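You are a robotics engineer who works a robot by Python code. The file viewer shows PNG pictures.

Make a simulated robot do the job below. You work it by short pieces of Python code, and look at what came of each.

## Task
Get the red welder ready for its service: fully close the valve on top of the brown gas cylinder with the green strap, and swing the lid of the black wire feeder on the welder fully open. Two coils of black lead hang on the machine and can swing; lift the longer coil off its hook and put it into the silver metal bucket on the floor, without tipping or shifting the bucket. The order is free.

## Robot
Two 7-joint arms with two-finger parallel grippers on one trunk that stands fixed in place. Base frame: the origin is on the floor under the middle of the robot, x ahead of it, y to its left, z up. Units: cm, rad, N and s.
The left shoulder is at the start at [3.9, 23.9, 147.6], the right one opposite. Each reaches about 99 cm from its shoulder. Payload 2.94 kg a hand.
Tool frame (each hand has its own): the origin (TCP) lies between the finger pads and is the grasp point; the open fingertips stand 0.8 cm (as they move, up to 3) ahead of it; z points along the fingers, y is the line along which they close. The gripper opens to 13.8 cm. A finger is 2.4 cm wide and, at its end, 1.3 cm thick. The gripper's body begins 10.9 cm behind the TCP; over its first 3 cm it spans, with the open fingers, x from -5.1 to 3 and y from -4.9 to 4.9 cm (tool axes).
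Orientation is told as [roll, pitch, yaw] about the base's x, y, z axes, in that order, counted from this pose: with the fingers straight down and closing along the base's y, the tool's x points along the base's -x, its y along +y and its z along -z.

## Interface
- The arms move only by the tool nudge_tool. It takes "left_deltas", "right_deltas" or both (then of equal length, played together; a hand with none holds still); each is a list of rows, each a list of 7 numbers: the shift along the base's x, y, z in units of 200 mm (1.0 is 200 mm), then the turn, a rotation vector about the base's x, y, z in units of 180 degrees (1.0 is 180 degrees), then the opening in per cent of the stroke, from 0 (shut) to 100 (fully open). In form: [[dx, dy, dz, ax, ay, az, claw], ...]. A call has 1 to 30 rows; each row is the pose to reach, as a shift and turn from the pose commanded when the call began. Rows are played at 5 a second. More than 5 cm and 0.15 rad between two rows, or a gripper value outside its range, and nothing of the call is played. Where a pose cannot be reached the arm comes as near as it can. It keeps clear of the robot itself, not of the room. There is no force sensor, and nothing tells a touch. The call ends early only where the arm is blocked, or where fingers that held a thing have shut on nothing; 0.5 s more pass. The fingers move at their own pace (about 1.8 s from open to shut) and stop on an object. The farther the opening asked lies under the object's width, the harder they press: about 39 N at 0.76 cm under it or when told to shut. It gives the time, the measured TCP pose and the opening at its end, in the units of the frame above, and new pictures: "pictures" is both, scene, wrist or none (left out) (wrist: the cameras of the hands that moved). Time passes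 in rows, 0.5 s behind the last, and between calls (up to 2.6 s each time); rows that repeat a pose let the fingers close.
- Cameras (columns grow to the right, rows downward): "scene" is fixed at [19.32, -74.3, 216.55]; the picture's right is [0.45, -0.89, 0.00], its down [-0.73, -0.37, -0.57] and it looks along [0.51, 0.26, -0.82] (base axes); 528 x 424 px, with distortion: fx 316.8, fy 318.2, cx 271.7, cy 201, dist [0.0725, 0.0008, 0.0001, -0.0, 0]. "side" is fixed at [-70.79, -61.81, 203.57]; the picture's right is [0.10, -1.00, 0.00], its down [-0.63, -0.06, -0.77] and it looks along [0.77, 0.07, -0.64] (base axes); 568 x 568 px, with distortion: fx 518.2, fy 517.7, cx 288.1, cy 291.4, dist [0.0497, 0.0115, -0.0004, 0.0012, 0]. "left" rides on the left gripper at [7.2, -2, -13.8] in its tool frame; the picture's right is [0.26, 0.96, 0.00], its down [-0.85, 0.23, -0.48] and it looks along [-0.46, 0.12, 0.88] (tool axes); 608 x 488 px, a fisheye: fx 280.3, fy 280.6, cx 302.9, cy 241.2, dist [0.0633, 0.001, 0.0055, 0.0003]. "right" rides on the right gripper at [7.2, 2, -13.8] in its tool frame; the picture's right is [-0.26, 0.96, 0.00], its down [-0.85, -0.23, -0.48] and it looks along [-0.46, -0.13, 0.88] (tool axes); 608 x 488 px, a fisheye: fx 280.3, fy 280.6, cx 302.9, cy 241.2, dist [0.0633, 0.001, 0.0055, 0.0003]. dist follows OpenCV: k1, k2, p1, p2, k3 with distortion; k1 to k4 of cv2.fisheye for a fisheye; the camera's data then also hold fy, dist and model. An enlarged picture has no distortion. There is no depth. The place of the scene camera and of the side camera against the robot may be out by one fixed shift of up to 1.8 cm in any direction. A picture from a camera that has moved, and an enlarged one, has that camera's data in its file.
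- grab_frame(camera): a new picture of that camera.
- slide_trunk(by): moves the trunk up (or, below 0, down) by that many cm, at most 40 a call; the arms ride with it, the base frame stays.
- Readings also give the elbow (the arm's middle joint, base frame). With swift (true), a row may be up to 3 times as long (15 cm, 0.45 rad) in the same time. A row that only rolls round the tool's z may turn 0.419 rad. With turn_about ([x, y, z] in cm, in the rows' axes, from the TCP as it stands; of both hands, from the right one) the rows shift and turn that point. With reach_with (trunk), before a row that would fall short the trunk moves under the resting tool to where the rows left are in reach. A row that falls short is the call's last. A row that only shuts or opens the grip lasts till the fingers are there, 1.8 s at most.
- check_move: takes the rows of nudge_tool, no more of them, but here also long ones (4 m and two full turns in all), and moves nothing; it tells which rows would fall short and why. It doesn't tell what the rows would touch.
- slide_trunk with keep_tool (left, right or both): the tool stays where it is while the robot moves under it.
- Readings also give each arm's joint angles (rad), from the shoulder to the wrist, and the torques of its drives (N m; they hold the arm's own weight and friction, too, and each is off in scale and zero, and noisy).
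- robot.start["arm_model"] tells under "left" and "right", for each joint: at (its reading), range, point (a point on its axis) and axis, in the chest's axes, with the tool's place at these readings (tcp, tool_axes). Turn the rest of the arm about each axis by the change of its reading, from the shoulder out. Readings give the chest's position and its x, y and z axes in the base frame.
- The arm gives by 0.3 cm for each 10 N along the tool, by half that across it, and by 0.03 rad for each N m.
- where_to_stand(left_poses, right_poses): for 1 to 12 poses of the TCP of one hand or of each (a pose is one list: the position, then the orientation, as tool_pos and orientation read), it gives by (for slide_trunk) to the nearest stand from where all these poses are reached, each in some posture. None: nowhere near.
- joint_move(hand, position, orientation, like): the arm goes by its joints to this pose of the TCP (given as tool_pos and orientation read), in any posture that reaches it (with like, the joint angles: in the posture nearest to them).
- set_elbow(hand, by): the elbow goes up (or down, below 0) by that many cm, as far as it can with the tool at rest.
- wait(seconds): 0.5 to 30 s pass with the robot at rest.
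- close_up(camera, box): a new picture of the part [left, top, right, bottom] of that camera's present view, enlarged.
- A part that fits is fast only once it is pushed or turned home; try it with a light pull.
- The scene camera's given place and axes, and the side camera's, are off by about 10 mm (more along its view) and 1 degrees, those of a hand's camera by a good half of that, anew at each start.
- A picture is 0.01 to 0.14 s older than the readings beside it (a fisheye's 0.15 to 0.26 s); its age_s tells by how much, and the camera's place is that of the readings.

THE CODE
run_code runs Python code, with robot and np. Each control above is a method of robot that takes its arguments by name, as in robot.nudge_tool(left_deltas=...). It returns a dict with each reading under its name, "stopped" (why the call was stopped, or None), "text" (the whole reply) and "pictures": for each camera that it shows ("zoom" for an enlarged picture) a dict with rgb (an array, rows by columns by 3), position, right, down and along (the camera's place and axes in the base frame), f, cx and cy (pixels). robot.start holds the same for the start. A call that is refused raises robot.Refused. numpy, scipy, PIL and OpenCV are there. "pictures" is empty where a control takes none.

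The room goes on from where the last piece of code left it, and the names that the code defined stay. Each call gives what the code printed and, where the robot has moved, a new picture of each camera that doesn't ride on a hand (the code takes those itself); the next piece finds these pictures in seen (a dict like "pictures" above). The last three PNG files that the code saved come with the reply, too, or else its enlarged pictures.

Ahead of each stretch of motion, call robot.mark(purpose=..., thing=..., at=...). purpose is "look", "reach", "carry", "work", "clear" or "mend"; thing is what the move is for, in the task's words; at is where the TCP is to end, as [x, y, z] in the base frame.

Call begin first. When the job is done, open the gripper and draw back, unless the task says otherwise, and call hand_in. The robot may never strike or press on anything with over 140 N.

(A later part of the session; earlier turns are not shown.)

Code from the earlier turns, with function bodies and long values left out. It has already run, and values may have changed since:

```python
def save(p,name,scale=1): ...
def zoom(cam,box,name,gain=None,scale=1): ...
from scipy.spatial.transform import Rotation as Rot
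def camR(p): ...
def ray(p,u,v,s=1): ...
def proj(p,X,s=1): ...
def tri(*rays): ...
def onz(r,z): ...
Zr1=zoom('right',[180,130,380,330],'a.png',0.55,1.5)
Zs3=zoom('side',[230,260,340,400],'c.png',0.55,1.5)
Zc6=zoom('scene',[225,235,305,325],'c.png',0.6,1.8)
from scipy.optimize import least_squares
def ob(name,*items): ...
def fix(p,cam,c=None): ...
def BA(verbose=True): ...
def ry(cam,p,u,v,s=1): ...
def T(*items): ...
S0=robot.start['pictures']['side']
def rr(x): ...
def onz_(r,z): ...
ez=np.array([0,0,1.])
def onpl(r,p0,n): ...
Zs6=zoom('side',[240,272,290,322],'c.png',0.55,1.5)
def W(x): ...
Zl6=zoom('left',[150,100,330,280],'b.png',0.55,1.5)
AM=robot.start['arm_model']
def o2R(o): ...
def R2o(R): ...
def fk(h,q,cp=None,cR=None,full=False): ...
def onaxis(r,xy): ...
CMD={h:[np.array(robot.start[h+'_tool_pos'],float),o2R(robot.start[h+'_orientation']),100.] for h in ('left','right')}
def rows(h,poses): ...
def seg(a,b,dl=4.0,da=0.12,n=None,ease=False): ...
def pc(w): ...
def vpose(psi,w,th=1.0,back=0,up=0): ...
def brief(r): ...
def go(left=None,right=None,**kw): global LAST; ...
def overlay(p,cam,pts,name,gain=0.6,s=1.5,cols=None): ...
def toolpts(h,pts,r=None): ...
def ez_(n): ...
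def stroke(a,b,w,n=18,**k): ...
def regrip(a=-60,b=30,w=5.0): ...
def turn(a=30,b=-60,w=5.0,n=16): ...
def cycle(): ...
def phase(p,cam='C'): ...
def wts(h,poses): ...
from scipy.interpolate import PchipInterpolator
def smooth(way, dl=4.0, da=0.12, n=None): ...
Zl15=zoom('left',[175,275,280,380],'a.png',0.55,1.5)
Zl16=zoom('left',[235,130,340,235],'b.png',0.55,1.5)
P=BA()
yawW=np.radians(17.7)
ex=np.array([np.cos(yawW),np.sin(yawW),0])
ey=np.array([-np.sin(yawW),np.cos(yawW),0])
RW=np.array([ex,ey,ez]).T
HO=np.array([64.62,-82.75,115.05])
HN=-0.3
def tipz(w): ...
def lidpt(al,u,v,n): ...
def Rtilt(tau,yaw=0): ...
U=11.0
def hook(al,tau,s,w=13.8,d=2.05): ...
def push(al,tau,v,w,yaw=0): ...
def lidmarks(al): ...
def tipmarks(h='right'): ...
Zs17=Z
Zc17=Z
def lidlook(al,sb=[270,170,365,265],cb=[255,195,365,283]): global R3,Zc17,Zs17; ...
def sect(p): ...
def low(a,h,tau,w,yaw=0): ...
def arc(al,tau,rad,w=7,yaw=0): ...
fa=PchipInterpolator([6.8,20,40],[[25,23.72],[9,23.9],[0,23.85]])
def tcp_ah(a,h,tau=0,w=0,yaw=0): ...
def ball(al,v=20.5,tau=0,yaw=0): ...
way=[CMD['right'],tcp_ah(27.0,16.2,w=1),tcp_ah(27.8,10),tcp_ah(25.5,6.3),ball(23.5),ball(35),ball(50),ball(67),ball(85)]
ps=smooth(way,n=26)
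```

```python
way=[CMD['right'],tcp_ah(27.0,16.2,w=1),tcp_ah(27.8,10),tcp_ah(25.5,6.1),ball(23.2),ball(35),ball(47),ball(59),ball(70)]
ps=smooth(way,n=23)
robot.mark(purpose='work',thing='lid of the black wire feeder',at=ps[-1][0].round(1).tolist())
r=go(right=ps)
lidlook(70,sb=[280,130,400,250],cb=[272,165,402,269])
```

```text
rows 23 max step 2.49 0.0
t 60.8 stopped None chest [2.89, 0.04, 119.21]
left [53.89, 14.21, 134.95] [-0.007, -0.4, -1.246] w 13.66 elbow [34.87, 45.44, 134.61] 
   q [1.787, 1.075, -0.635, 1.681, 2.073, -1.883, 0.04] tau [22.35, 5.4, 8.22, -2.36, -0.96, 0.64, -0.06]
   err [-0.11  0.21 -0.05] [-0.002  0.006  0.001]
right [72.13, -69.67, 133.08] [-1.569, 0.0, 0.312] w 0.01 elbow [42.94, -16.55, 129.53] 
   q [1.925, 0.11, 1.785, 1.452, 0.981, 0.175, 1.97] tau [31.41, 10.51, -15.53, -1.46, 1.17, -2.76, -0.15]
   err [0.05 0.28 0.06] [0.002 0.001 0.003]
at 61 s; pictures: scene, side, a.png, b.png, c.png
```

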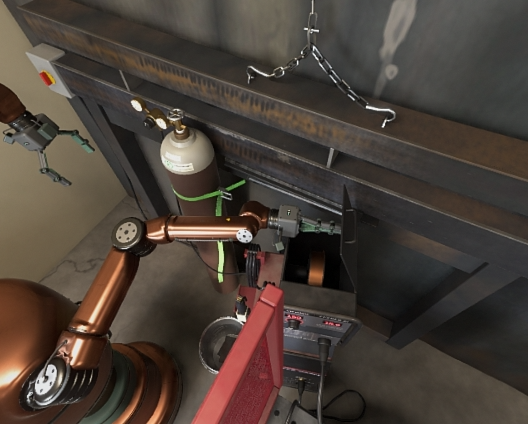

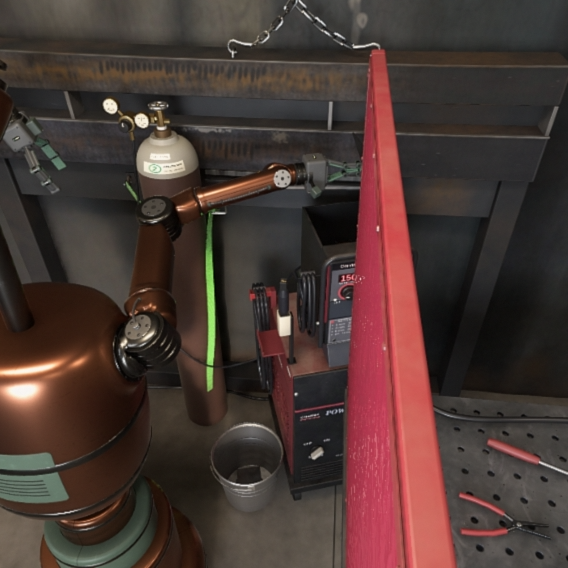

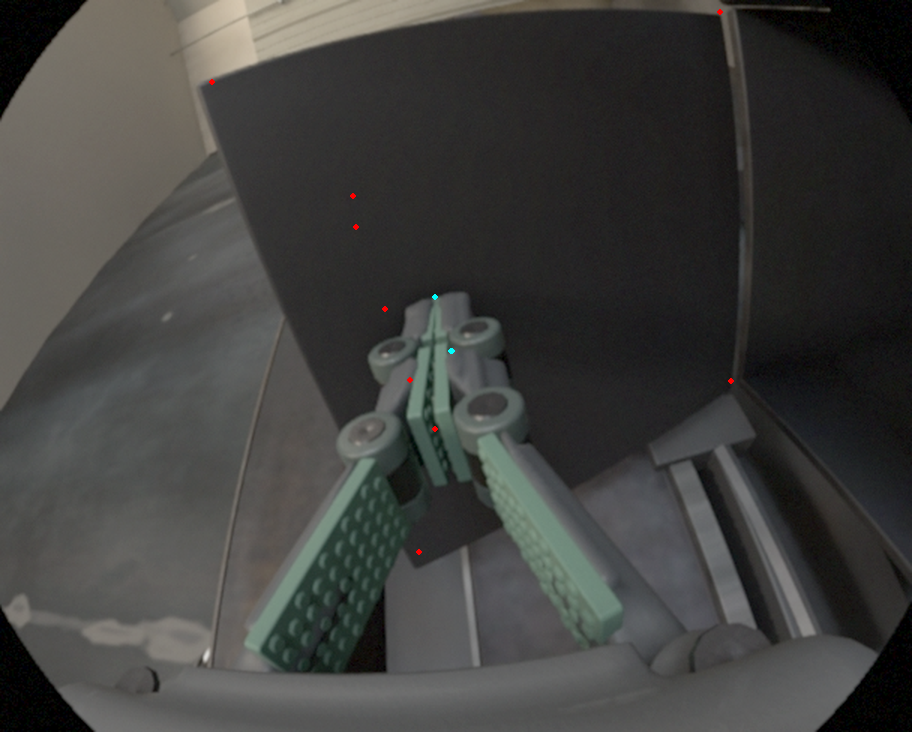

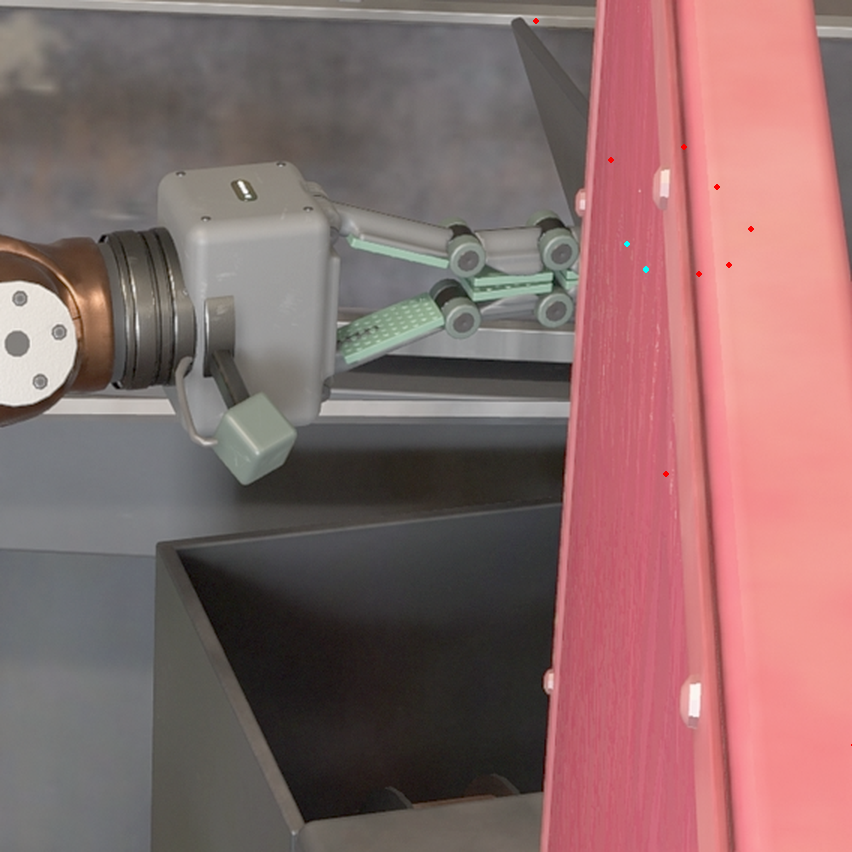

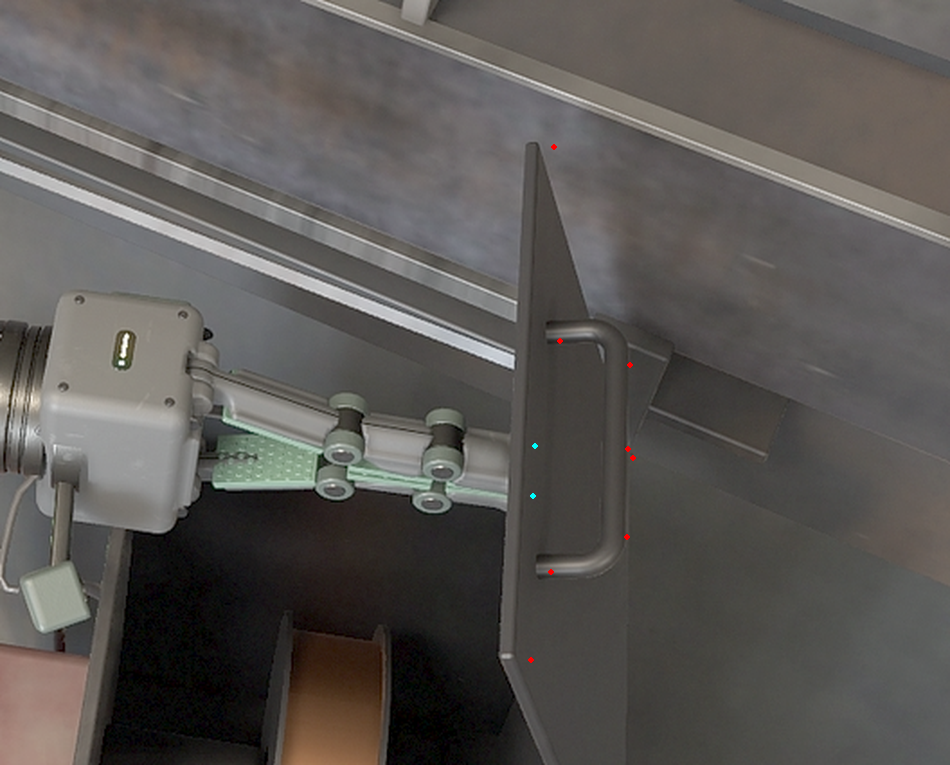

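```python
al=70
def lyaw(a): return float(np.clip((a-95)*0.7,0,14))
for nxt in (78,84,89,94,98.5,103,107.5,112):
    ps=[ball(a,yaw=lyaw(a)) for a in np.linspace(al,nxt,3)[1:]]
    robot.mark(purpose='work',thing='lid of the black wire feeder',at=ps[-1][0].round(1).tolist())
    r=robot.nudge_tool(right_deltas=rows('right',ps)); LAST=r; CMD['right']=list(ps[-1]); al=nxt
    e=(np.array(r['right_tool_pos'])-CMD['right'][0])@RW
    print(al,r['stopped'],e.round(2),r['right_joint torques'],r['right_grip_width'],r['right_elbow'])
    if r['stopped'] or e[1]>0.55 or r['right_joint torques'][5]<-4.2 or r['right_grip_width']>0.4: break
print(r['text'])
lidlook(al,sb=[300,130,440,270],cb=[285,170,425,282])
```

```text
78 None [0.32 0.14 0.2 ] [29.36, 10.28, -13.59, -0.34, 1.02, -2.06, -0.05] 0.01 [43.65, -19.96, 129.58]
84 None [0.25 0.41 0.18] [30.11, 11.0, -13.17, 0.66, 0.9, -1.97, -0.1] 0.01 [43.75, -21.9, 129.77]
89 None [0.12 0.33 0.18] [28.88, 8.92, -11.42, 0.42, 0.71, -1.6, -0.17] 0.01 [43.75, -23.91, 129.75]
94 None [0.02 0.23 0.21] [29.14, 9.19, -11.27, -0.04, 0.85, -1.94, -0.16] 0.01 [43.8, -26.23, 129.35]
98.5 None [0.14 0.68 0.24] [28.7, 11.85, -11.48, -0.54, 0.99, -2.23, -0.08] 0.01 [43.09, -27.47, 130.74]
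time_s: 65.8
left_tool_pos: [53.86, 14.28, 135.04]
left_orientation: [-0.008, -0.402, -1.247]
left_grip_width: 13.66
left_joint angles: [1.78, 1.075, -0.637, 1.686, 2.072, -1.88, 0.038]
left_joint torques: [22.31, 5.05, 7.96, -2.36, -1.02, 0.65, -0.06]
left_elbow: [34.9, 45.45, 134.86]
right_tool_pos: [74.97, -78.81, 135.97]
right_orientation: [-1.574, -0.003, 0.346]
right_grip_width: 0.01
right_joint angles: [1.857, 0.401, 1.731, 1.087, 1.005, 0.23, 1.983]
right_joint torques: [28.7, 11.85, -11.48, -0.54, 0.99, -2.23, -0.08]
right_elbow: [43.09, -27.47, 130.74]
right joints allow a turn about the tool's z of: [1.222, -6.109]
trunk travel left (down, up): [-36.3, 37.1]
chest position: [2.63, 0.06, 119.54]
chest axes: [[0.9972, 0.0003, -0.075], [-0.0003, 1.0, -0.0011], [0.075, 0.0011, 0.9972]]
at 66 s; pictures: scene, side, a.png, b.png, c.png
```

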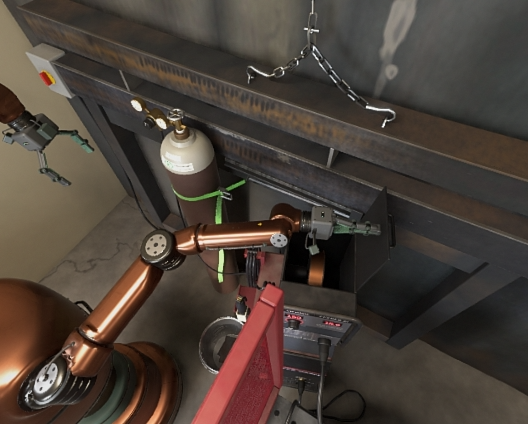

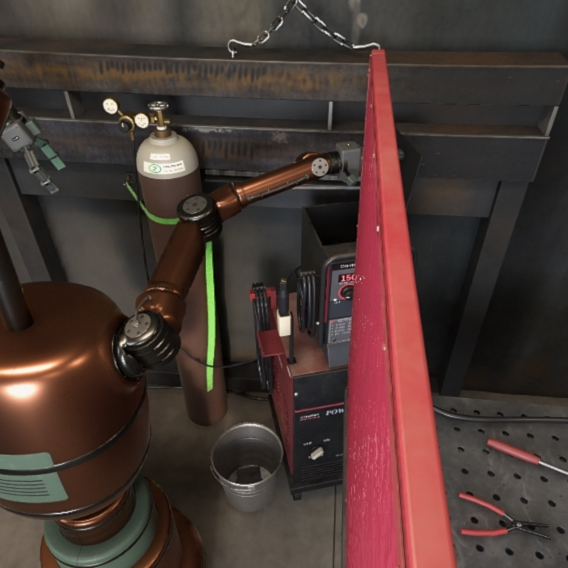

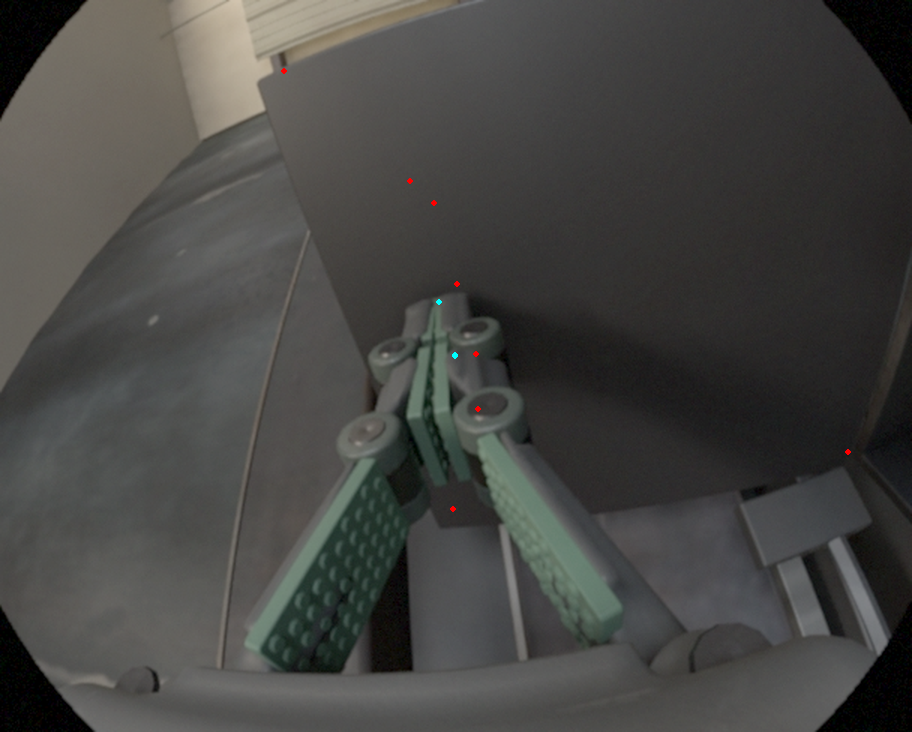

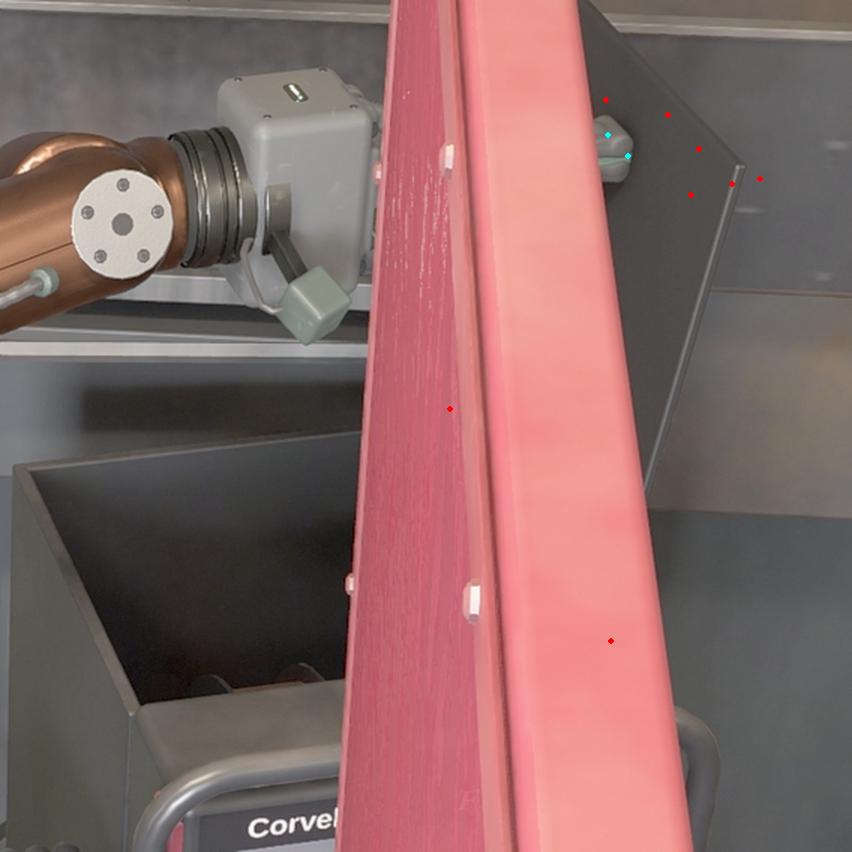

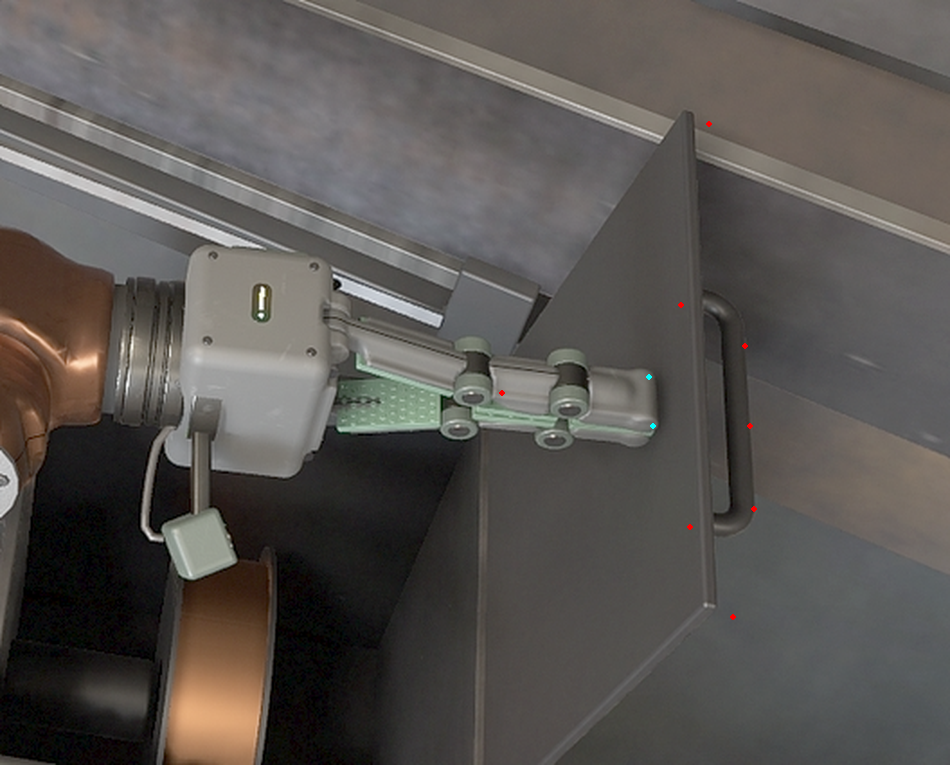

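```python
X,e=T(('S',Zs17,739,166,1.5),('C',Zc17,709,605,1.8)); q=(X-HO)@RW; print(q,e,np.degrees(np.arctan2(q[2],q[1])))
def step(nxt):
    global al,LAST
    ps=[ball(a,yaw=lyaw(a)) for a in np.linspace(al,nxt,3)[1:]]
    robot.mark(purpose='work',thing='lid of the black wire feeder',at=ps[-1][0].round(1).tolist())
    r=robot.nudge_tool(right_deltas=rows('right',ps)); LAST=r; CMD['right']=list(ps[-1]); al=nxt
    e=(np.array(r['right_tool_pos'])-CMD['right'][0])@RW
    print(al,r['stopped'],e.round(2),r['right_joint torques'],r['right_grip_width'],r['right_elbow'])
step(101.5)
lidlook(98.5,sb=[300,130,440,270],cb=[285,170,425,282])
```

```text
[-0.053 -2.796 24.89 ] [0.02, 0.02] 96.41022625052518
101.5 None [0.13 1.74 0.41] [28.68, 15.34, -14.22, -3.32, 1.49, -4.21, -0.16] 0.01 [43.02, -27.91, 132.24]
at 67 s; pictures: scene, side, a.png, b.png, c.png
```

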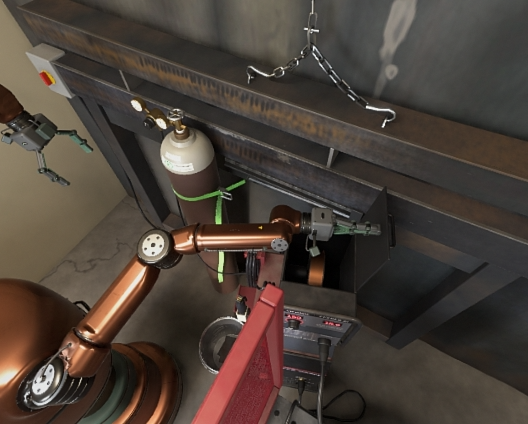

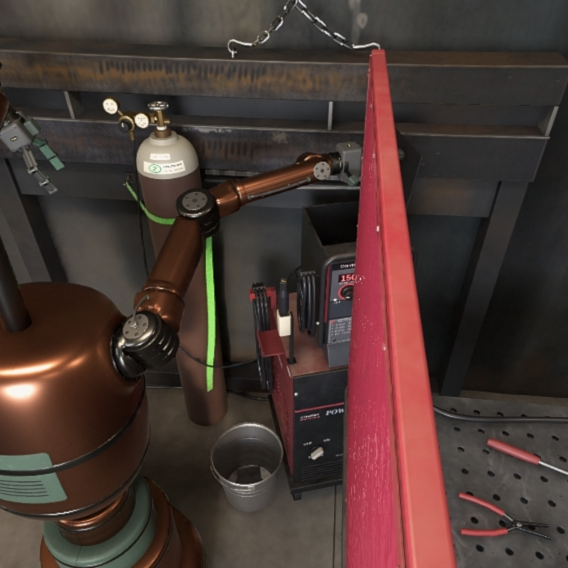

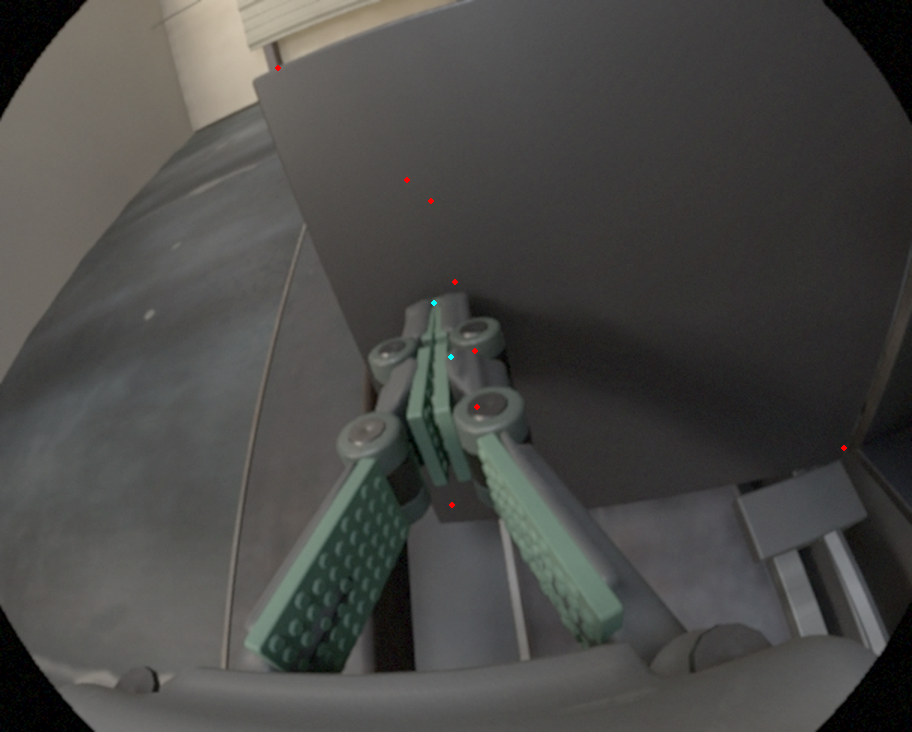

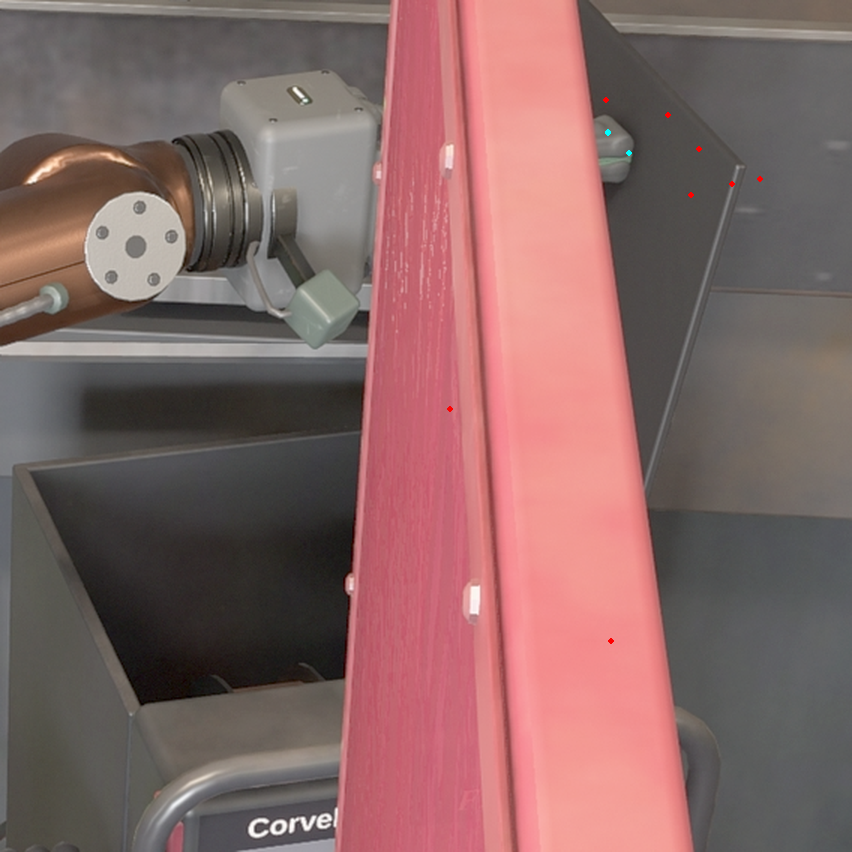

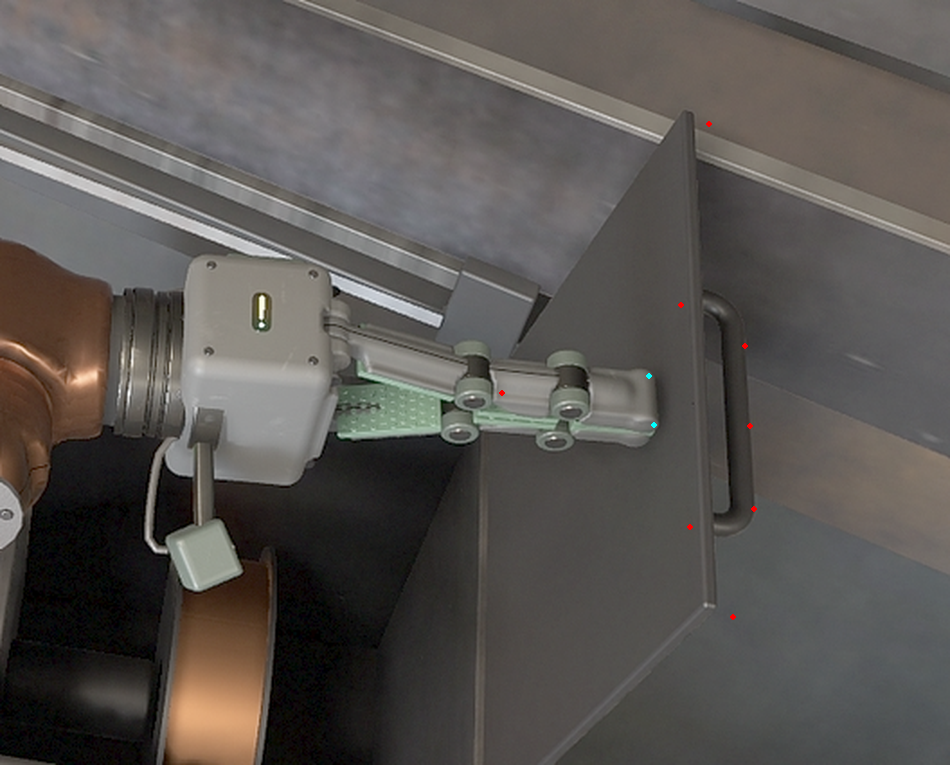

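```python
def curve(a,b):
    (ca,pa,la,sa),(cb,pb,lb,sb)=a,b
    lb=np.array(lb,float); t=np.arange(len(lb)); f=PchipInterpolator(t,lb); rb=[ry(cb,pb,*uv,sb) for uv in f(np.linspace(0,t[-1],120))]
    out=[]
    for uv in la:
        ra=ry(ca,pa,*uv,sa); best=min((tri(ra,r_) for r_ in rb),key=lambda x:x[1][0]); out.append(best)
    return out
tA=P['tieA']
hose=curve(('S',S0,[(405,579),(380,582),(350,586),(320,578),(290,558),(265,528),(247,490)],1.6),('L',Zl6,[(418,385),(480,370),(540,345),(595,331),(650,345),(700,385),(745,440),(768,540),(760,650),(735,790)],1.5))
for X,e in hose: print('hose',X,((X-tA)@RW).round(1),e)
print('strap end',T(('S',S0,336,622,1.6),('C',Zc6,96,400,1.8),('L',Zl6,627,305,1.5)))
print('holder top',T(('S',Zs6,740,150,1.5),('C',Zc6,255,545,1.8),('R',Zr1,577,200,1.5)))
print('hookB tip',T(('S',Zs3,482,72,1.5),('C',Zc6,396,430,1.8),('L',Zl15,222,60,1.5)))
for uv in [(472,803),(420,790),(372,752),(340,690),(338,570),(385,380),(415,245),(450,170),(500,125),(560,108),(620,130),(680,190),(718,260),(705,450),(682,640),(650,730),(600,785),(540,808)]:
    print(uv,((onpl(ry('L',Zl16,*uv,1.5),tA+ey*1.45,ey)-tA)@RW).round(1))
print('lip',((P['lipN']-tA)@RW),((P['lipF']-tA)@RW),'shelf',(P['shN']-tA)@RW,(P['shF']-tA)@RW)
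s=least_squares(rr,[43,-35,28,13]);print('bucket',s.x,np.abs(s.fun).max()); BK=s.x; print((np.r_[BK[:2],0]-tA)@RW)
X,R,pts,axs=fk('right',LAST['right_joint angles'],np.array(LAST['chest position']),np.array(LAST['chest axes']).T,full=True);print(X,pts[5],axs[5])
```

```text
hose [ 82.06 -31.49  34.44] [  9.2   2.9 -48.6] [0.1, 0.1]
hose [ 77.94 -25.37  37.03] [  7.2   9.9 -46. ] [0.01, 0.01]
hose [ 72.53 -18.53  40.62] [  4.1  18.1 -42.5] [0.09, 0.09]
hose [175.28  25.48 -71.17] [ 115.3   28.8 -154.2] [0.03, 0.03]
hose [69.88 -4.98 52.54] [  5.7  31.8 -30.5] [0.01, 0.01]
hose [71.18  0.44 61.2 ] [  8.6  36.6 -21.9] [0.0, 0.0]
hose [72.92  3.58 71.86] [ 11.2  39.  -11.2] [0.08, 0.08]
strap end (array([ 70.03, -14.  ,  28.22]), [0.42, 0.35, 0.61])
holder top (array([ 46.47, -49.05, 108.89]), [0.02, 0.14, 0.13])
hookB tip (array([ 53.46, -51.46, 107.06]), [0.1, 0.11, 0.07])
(472, 803) [ 0.   1.4 -0.5]
(420, 790) [-2.1  1.4 -0.5]
(372, 752) [-4.3  1.5 -1.9]
(340, 690) [-6.1  1.4 -4.8]
(338, 570) [ -7.4   1.4 -11.8]
(385, 380) [ -7.5   1.4 -25.3]
(415, 245) [ -7.8   1.5 -36.3]
(450, 170) [ -7.    1.4 -43.6]
(500, 125) [ -5.    1.4 -49.1]
(560, 108) [ -2.1   1.4 -52.5]
(620, 130) [  1.3   1.5 -52.1]
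(680, 190) [  5.1   1.4 -48.1]
(718, 260) [  7.5   1.4 -42.7]
(705, 450) [  7.9   1.4 -26.8]
(682, 640) [  7.8   1.4 -13.2]
(650, 730) [ 6.9  1.4 -7.2]
(600, 785) [ 5.1  1.5 -3.3]
(540, 808) [ 2.8  1.5 -1.2]
lip [-1.492  3.346 -0.915] [ 1.371  3.314 -1.239] shelf [-24.869   3.337  -8.293] [-13.115   3.21   -8.176]
bucket [ 42.945 -34.557  25.435  13.91 ] 0.3675943737546188
[-28.974  11.822 -83.072]
[ 74.87  -78.853 136.081] [ 65.448 -54.942 136.117] [ 0.878  0.347 -0.329]
at 67 s; pictures: none, as the robot has not moved
```

```python
Zc23=zoom('scene',[235,190,335,270],'a.png',0.7,1.5)
Zs23=zoom('side',[270,130,370,230],'b.png',0.7,1.3)
L4=robot.grab_frame(camera='left')['pictures']['left'];overlay(L4,'L',[pts[5],pts[3],pts[4]],'c.png')
S1=seen['side'];C1=seen['scene']
cap=T(('S',Zs17,135,246,1.5),('C',C1,281,245,1)); print(cap,cap[0]-pts[5],(cap[0]-pts[5])@axs[5])
```

```text
a.png (425, 528, 3) {'position': array([ 19.32, -74.3 , 216.55]), 'right': array([ 0.454, -0.891,  0.   ]), 'down': array([-0.73 , -0.372, -0.573]), 'along': array([ 0.511,  0.26 , -0.819]), 'f': 1676.7, 'cx': 194.0, 'cy': 60.3, 'age_s': 0.101}
b.png (568, 568, 3) {'position': array([-70.79, -61.81, 203.57]), 'right': array([ 0.097, -0.995,  0.   ]), 'down': array([-0.635, -0.062, -0.77 ]), 'along': array([ 0.767,  0.075, -0.638]), 'f': 2951.1, 'cx': 102.8, 'cy': 916.2, 'age_s': 0.126}
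(array([ 56.45, -58.74, 139.17]), [0.18, 0.18]) [-8.998 -3.798  3.053] -10.225297335212424
at 67 s; pictures: a.png, b.png, c.png
```

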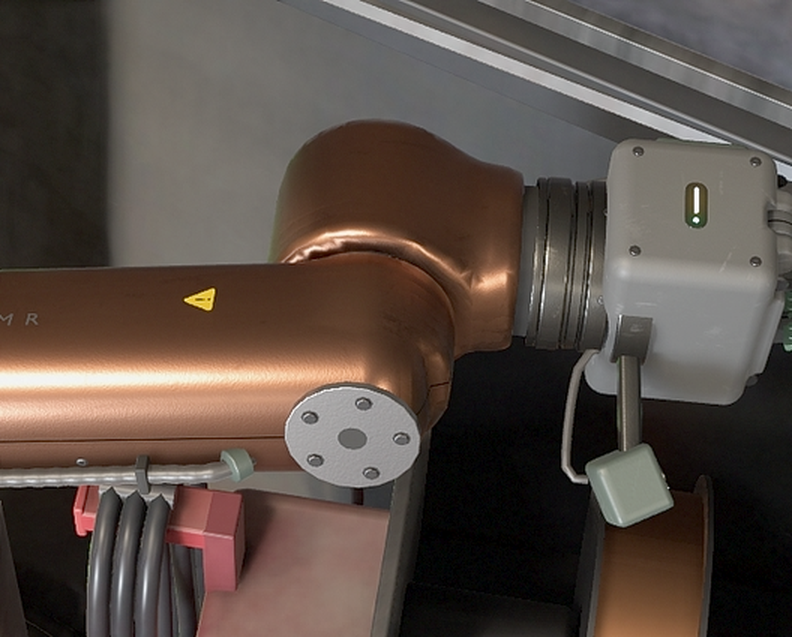

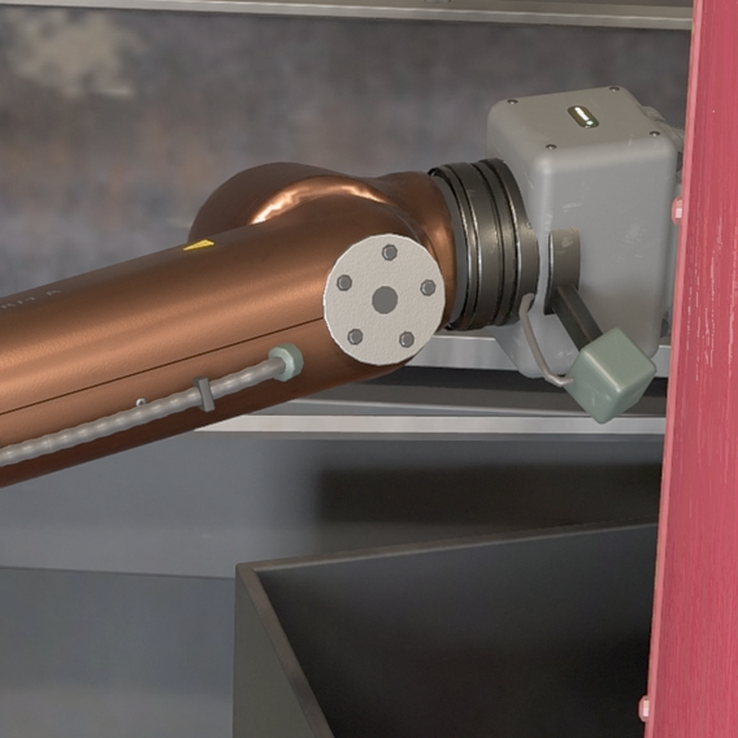

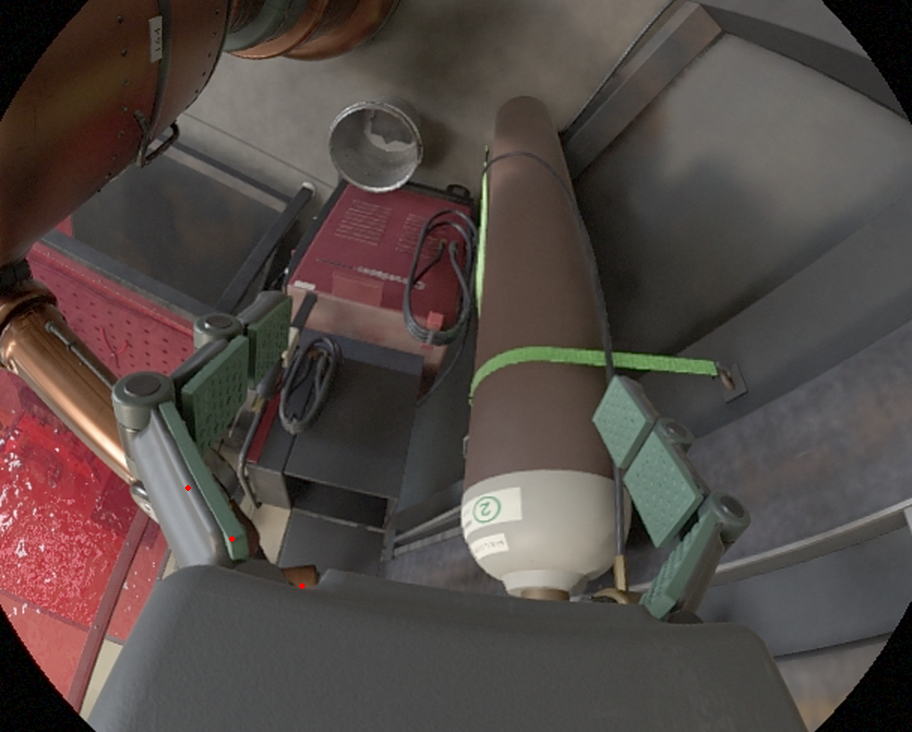

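```python
def chest(): return np.array(LAST['chest position']),np.array(LAST['chest axes']).T
def ik(q,pose,cp,cR,h='right'):
    q=np.array(q,float); rg=np.array(AM[h]['range'])
    for i in range(60):
        X,R,pts,axs=fk(h,q,cp,cR,True)
        e=np.r_[(pose[0]-X)/50,Rot.from_matrix(pose[1]@R.T).as_rotvec()]
        if np.linalg.norm(e)<1e-3: break
        J=np.array([np.r_[np.cross(a,X-p)/50,a] for p,a in zip(pts,axs)]).T
        q=np.clip(q+J.T@np.linalg.solve(J@J.T+1e-3*np.eye(6),e),rg[:,0],rg[:,1])
    return q,np.linalg.norm(e)
def swivel(q,pose,d,cp,cR):
    for i in range(int(abs(d)/0.05)):
        X,R,pts,axs=fk('right',q,cp,cR,True)
        J=np.array([np.r_[np.cross(a,X-p)/50,a] for p,a in zip(pts,axs)]).T
        n=np.linalg.svd(J)[2][-1]; n=n/n[2]
        q=ik(q+n*0.05*np.sign(d),pose,cp,cR)[0]
    return q
def spheres(q,cp,cR,w):
    X,R,pts,axs=fk('right',q,cp,cR,True); S=[]
    for t in np.linspace(0,1,8): S.append((pts[1]+(pts[3]-pts[1])*t,6.5,'upper'))
    for t in np.linspace(0.2,1,10): S.append((pts[3]+(pts[5]-pts[3])*t-axs[5]*6.7*t,4.5,'fore'))
    S.append((pts[5],6,'wrist'))
    for z in (-13,-16.5):
        for y in (-3,3): S.append((X+R@[0,y,z],3.6,'body'))
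    S.append((X+R@[7.6,2,-15],2.8,'cam')); S.append((X+R@[-4.5,0,-15],2.5,'box'))
    for s_ in (-1,1):
        for z in (-4.4,-0.8): S.append((X+R@[0,s_*(w/2+1.5),z],1.6,'finger'))
    return S,pts
def dbox(p,lo,hi):
    q=(p-HO)@RW; return np.linalg.norm(np.maximum(0,np.maximum(lo-q,q-hi)))
def dseg(p,a,b,r):
    a=np.array(a,float);b=np.array(b,float);t=np.clip((p-a)@(b-a)/((b-a)@(b-a)),0,1); return np.linalg.norm(p-a-t*(b-a))-r
def obst(p):
    return {'feeder':dbox(p,np.array([-12,0,-42]),np.array([24,25.5,0])),'welder':dbox(p,np.array([-16,-3,-115]),np.array([27,36.7,-41])),
     'lid':dbox(p,np.array([0,-4,0]),np.array([24,-2.5,25])),
     'shelf':dbox(p,np.array([-2,36,-43]),np.array([10,44,-40])),'coilB':dbox(p,np.array([-6.5,25,-37]),np.array([4.7,31.3,-9])),
     'hookB':dseg(p,[53.5,-51.5,107],[54,-53,104],0.6),'holder':dseg(p,[46.5,-49,107.5],[46.5,-49,74],2.7),
     'cyl':dseg(p,[80,-8.3,0],[80,-8.3,127],11),'valve':dseg(p,[80,-8.3,145],[79,5,145],4),'wall':89.5-p[0],
     'screen':np.hypot(max(0,p[0]-33.5),p[1]+67.3),'lefthand':dseg(p,[54,14,135],[51,23,158],11)}
def clear(q,cp,cR,w):
    S,pts=spheres(q,cp,cR,w)
    return min((round(float(d-r),1),n,k) for p,r,n in S for k,d in obst(p).items()),pts[3].round(0)
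def sim(ps,q=None,every=2,sw=(-0.6,0.4)):
    cp,cR=chest(); q=np.array(LAST['right_joint angles']) if q is None else q
    for i,p in enumerate(ps):
        q,e=ik(q,p,cp,cR)
        if i%every==0 or i==len(ps)-1:
            w=p[2]*.138
            print(i,p[0].round(1),q.round(2),'ERR' if e>0.005 else '',*clear(q,cp,cR,w),'|',*[x for d in sw for x in clear(swivel(q,p,d,cp,cR),cp,cR,w)])
    return q
TC=tA+[0,0,-0.55]
def cpose(u,e,z,th,w,yaw=0): return [TC+RW@np.array([u,e,z]),o2R([0,-np.radians(th),yawW+np.radians(yaw)]),pc(w)]
TH=8
def grasp(back,w): 
    p=cpose(-4.0,0,-1.15,TH,w); p[0]=p[0]-p[1][:,2]*(1.0+back); return p
w1=tcp_ah(16,17,tau=10,w=0,yaw=2)
w2=[HO+15*ex+31*ey+5*ez,Rtilt(48),pc(3)]
w3=grasp(18,8.5); w3[0]=w3[0]-ey*1.0; w3[1]=Rot.from_rotvec(ex*np.radians(-10)).as_matrix()@w3[1]
app=smooth([CMD['right'],w1,w2,w3,grasp(7,8.5)],dl=4.2)
q=sim(app+[grasp(3,8.5),grasp(0,8.5)])
g=grasp(0,4.3)
def carry(du,de,dz,w=4.3): return [g[0]+RW@np.array([du,de,dz]),g[1],pc(w)]
car=smooth([g,carry(0,0,3.2),carry(-1,7,4),carry(-10,11.8,6),carry(-29,11.8,6),carry(-29,11.8,-28)])
sim(car,q)
print(robot.check_move(right_deltas=rows('right',app[1::2]+[g]+car[1::2]))['text'])
```

```text
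rows 22 max step 4.28 0.142
0 [ 74.7 -78.9 135.5] [1.93 0.42 1.88 1.13 0.97 0.11 1.88]  (2.3, 'finger', 'lid') [ 43. -27. 133.] | (2.3, 'finger', 'lid') [ 44. -31. 120.] (2.3, 'finger', 'lid') [ 40. -31. 139.]
2 [ 72.9 -74.2 134.9] [2.03 0.3  1.96 1.33 0.92 0.07 1.85]  (7.3, 'finger', 'lid') [ 42. -22. 135.] | (7.3, 'finger', 'lid') [ 41. -23. 137.] (7.3, 'finger', 'lid') [ 39. -24. 141.]
4 [ 71.  -68.4 133.4] [2.11 0.16 1.99 1.51 0.9  0.11 1.85]  (13.2, 'body', 'feeder') [ 41. -16. 137.] | (13.2, 'body', 'feeder') [ 42. -15. 132.] (13.2, 'body', 'feeder') [ 38. -20. 143.]
6 [ 70.1 -62.3 131.3] [2.15 0.02 1.97 1.6  0.9  0.27 1.88]  (11.4, 'upper', 'lefthand') [ 39. -11. 136.] | (13.3, 'finger', 'feeder') [ 43. -13. 121.] (13.3, 'finger', 'feeder') [ 36. -17. 146.]
8 [ 69.8 -56.3 127.7] [ 2.19 -0.04  1.98  1.59  0.88  0.54  1.9 ]  (9.6, 'finger', 'feeder') [ 38.  -8. 137.] | (9.6, 'finger', 'feeder') [ 42.  -9. 123.] (9.6, 'finger', 'feeder') [ 34. -14. 146.]
10 [ 69.6 -50.8 122.6] [ 2.23 -0.02  2.04  1.53  0.88  0.82  1.93]  (6.8, 'finger', 'feeder') [ 37.  -8. 138.] | (6.8, 'finger', 'feeder') [ 41.  -9. 125.] (6.8, 'finger', 'feeder') [ 34. -14. 147.]
12 [ 69.2 -46.4 116.6] [2.26 0.01 2.15 1.53 0.94 0.94 1.92]  (5.2, 'finger', 'feeder') [ 37.  -9. 139.] | (5.2, 'finger', 'feeder') [ 41.  -8. 126.] (5.2, 'finger', 'feeder') [ 34. -16. 147.]
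14 [ 68.5 -42.6 109. ] [2.28 0.07 2.33 1.62 1.06 0.93 1.82]  (5.6, 'finger', 'feeder') [ 37. -11. 140.] | (5.6, 'finger', 'feeder') [ 41.  -7. 126.] (5.6, 'finger', 'feeder') [ 36. -16. 145.]
16 [ 68.1 -40.3 101.6] [2.23 0.14 2.47 1.65 1.18 0.9  1.72]  (6.8, 'finger', 'feeder') [ 39. -13. 139.] | (6.8, 'finger', 'feeder') [ 41.  -8. 125.] (6.8, 'finger', 'feeder') [ 38. -16. 142.]
18 [ 68.4 -39.2  95.5] [2.14 0.2  2.55 1.6  1.23 0.91 1.7 ]  (7.6, 'finger', 'feeder') [ 41. -16. 137.] | (7.6, 'finger', 'feeder') [ 42. -10. 123.] (7.6, 'finger', 'feeder') [ 41. -17. 137.]
20 [ 69.  -38.7  90.9] [2.04 0.21 2.57 1.53 1.29 0.95 1.69]  (7.8, 'finger', 'feeder') [ 42. -18. 133.] | (7.8, 'finger', 'feeder') [ 42. -12. 120.] (7.8, 'finger', 'feeder') [ 42. -18. 133.]
22 [ 69.8 -38.4  85.3] [1.92 0.19 2.57 1.45 1.38 0.95 1.68]  (5.6, 'fore', 'coilB') [ 43. -18. 129.] | (5.5, 'fore', 'coilB') [ 43. -13. 116.] (5.6, 'fore', 'coilB') [ 43. -18. 129.]
23 [ 70.2 -38.3  82.4] [1.86 0.18 2.57 1.41 1.42 0.93 1.69]  (5.0, 'fore', 'coilB') [ 44. -19. 126.] | (4.8, 'fore', 'coilB') [ 42. -14. 114.] (5.0, 'fore', 'coilB') [ 44. -19. 126.]
rows 24 max step 5.12 0.0
0 [ 70.2 -38.3  84.2] [1.89 0.18 2.55 1.43 1.41 0.95 1.69]  (5.3, 'fore', 'coilB') [ 44. -18. 127.] | (5.2, 'fore', 'coilB') [ 43. -14. 115.] (5.3, 'fore', 'coilB') [ 44. -18. 127.]
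2 [ 69.7 -36.8  85.9] [1.94 0.15 2.56 1.48 1.4  0.96 1.69]  (7.3, 'fore', 'coilB') [ 43. -17. 129.] | (7.2, 'fore', 'coilB') [ 42. -12. 116.] (7.2, 'fore', 'coilB') [ 43. -17. 129.]
4 [ 66.6 -31.7  86.5] [ 2.02 -0.    2.57  1.68  1.51  0.96  1.64]  (10.5, 'fore', 'holder') [ 41. -11. 130.] | (10.4, 'fore', 'holder') [ 40.  -6. 116.] (10.5, 'fore', 'holder') [ 41. -11. 130.]
6 [ 60.2 -30.3  88. ] [ 2.11 -0.12  2.57  1.95  1.65  1.01  1.48]  (7.8, 'upper', 'lefthand') [ 39.  -6. 131.] | (9.7, 'fore', 'holder') [ 37.  -2. 117.] (7.8, 'upper', 'lefthand') [ 39.  -6. 131.]
8 [ 52.2 -30.8  88.4] [ 2.15 -0.22  2.57  2.22  1.8   1.08  1.27]  (6.8, 'upper', 'lefthand') [ 37.  -3. 130.] | (8.7, 'upper', 'lefthand') [ 36.   0. 122.] (6.8, 'upper', 'lefthand') [ 37.  -3. 130.]
10 [ 42.8 -34.1  88.4] [ 2.12 -0.2   2.56  2.47  1.94  1.16  0.97]  (6.0, 'body', 'holder') [ 37.  -3. 130.] | (6.0, 'body', 'holder') [ 36.  -0. 120.] (6.0, 'body', 'holder') [ 37.  -3. 130.]
12 [ 39.  -35.8  88.3] [ 2.1  -0.15  2.57  2.51  1.99  1.18  0.82] ERR (5.5, 'body', 'holder') [ 39.  -5. 130.] | (5.6, 'body', 'holder') [ 37.  -1. 119.] (5.5, 'body', 'holder') [ 39.  -5. 130.]
14 [ 39.  -35.8  85.4] [ 1.99 -0.2   2.57  2.51  2.08  1.23  0.82] ERR (6.2, 'body', 'holder') [ 39.  -4. 126.] | (6.1, 'body', 'holder') [ 37.  -2. 116.] (6.2, 'body', 'holder') [ 39.  -4. 126.]
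16 [ 39.  -35.8  79.1] [ 1.79 -0.3   2.57  2.44  2.26  1.3   0.86]  (6.5, 'body', 'holder') [ 38.  -4. 118.] | (6.5, 'body', 'holder') [ 36.  -2. 113.] (6.5, 'body', 'holder') [ 38.  -4. 118.]
18 [ 39.  -35.8  71.1] [ 1.59 -0.35  2.57  2.29  2.43  1.27  0.91]  (6.5, 'body', 'holder') [ 37.  -4. 111.] | (6.5, 'body', 'holder') [ 36.  -3. 109.] (6.5, 'body', 'holder') [ 37.  -4. 111.]
20 [ 39.  -35.8  63.2] [ 1.42 -0.36  2.57  2.1   2.54  1.18  0.93]  (6.5, 'body', 'holder') [ 36.  -6. 106.] | (6.5, 'body', 'holder') [ 34.  -5. 104.] (6.5, 'body', 'holder') [ 36.  -6. 106.]
22 [ 39.  -35.8  56.7] [ 1.3  -0.34  2.57  1.91  2.6   1.08  0.93]  (6.7, 'body', 'holder') [ 35.  -7. 102.] | (6.7, 'body', 'holder') [ 33.  -6. 100.] (6.7, 'body', 'holder') [ 35.  -7. 102.]
23 [ 39.  -35.8  54.4] [ 1.26 -0.32  2.56  1.84  2.62  1.04  0.93]  (7.1, 'body', 'holder') [ 34.  -8. 101.] | (7.1, 'body', 'holder') [32. -7. 98.] (7.1, 'body', 'holder') [ 34.  -8. 101.]
right hand would fall short: row 18, 19 (row 18: joint 3, 4 at its end (1 is at the shoulder); short by 2.0 cm and 0.0 rad; another posture of the arm reaches the last pose; with reach_with the robot looks for a place from which the rows are in reach)
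at 67 s; pictures: scene, side
```

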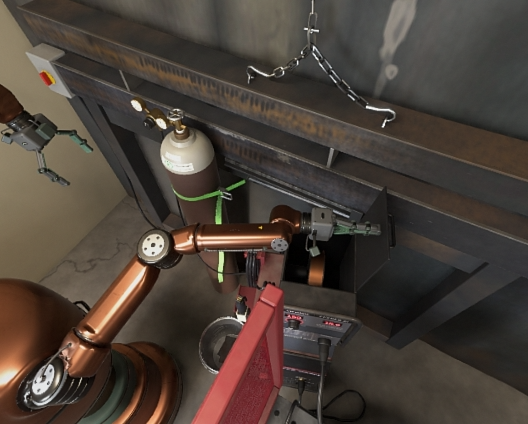

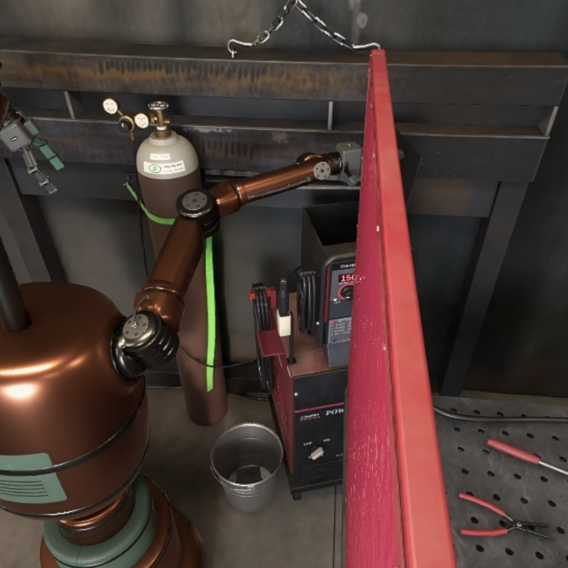

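```python
car=smooth([g,carry(0,0,3.2),carry(-1,7,4),carry(-10,11.8,4),carry(-25.5,11.8,2.5),carry(-28.5,11.8,-12),carry(-28.5,11.8,-28)])
print(robot.check_move(right_deltas=rows('right',app[1::2]+[g]+car[1::2]))['text'])
app=smooth([CMD['right'],w1,w2,w3,grasp(7,8.5)],n=23)
robot.mark(purpose='reach',thing='longer coil of black lead',at=g[0].round(1).tolist())
r=go(right=app)
def coilmarks(): return [TC+RW@np.array(x) for x in [(0,0,0.55),(-4,0,-0.5),(-4,1.45,-0.5),(-4,-1.45,-0.5)]]+[P['lipN'],P['lipF']]
cols2=['red']*6+['cyan']*4
R5=robot.grab_frame(camera='right')['pictures']['right'];overlay(R5,'R',coilmarks()+tipmarks(),'a.png',cols=cols2)
Z=robot.close_up(camera='side',box=[220,245,310,335])['pictures']['zoom'];overlay(Z,'S',coilmarks()+tipmarks(),'b.png',cols=cols2)
Z=robot.close_up(camera='left',box=[235,175,335,275])['pictures']['zoom'];overlay(Z,'L',coilmarks()+tipmarks(),'c.png',cols=cols2)
```

```text
rows 21 max step 4.85 0.0
every row is in reach
rows 23 max step 4.04 0.142
t 72.0 stopped None chest [2.93, 0.11, 119.12]
left [54.0, 14.22, 135.0] [0.001, -0.398, -1.251] w 13.66 elbow [34.95, 45.45, 134.61] 
   q [1.791, 1.073, -0.635, 1.682, 2.068, -1.887, 0.042] tau [21.84, 5.46, 8.23, -2.03, -0.94, 0.73, -0.09]
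   err [0.   0.22 0.  ] [ 0.002 -0.    -0.001]
right [69.2, -38.55, 89.22] [0.002, -0.141, 0.306] w 8.44 elbow [42.98, -13.33, 124.05] 
   q [1.85, 0.002, 2.229, 1.539, 1.611, 1.251, 1.651] tau [28.18, 8.75, -10.39, -1.14, 1.48, -0.11, -0.12]
   err [-0.07  0.01 -0.07] [ 0.002 -0.001 -0.003]
at 72 s; pictures: scene, side, a.png, b.png, c.png
```

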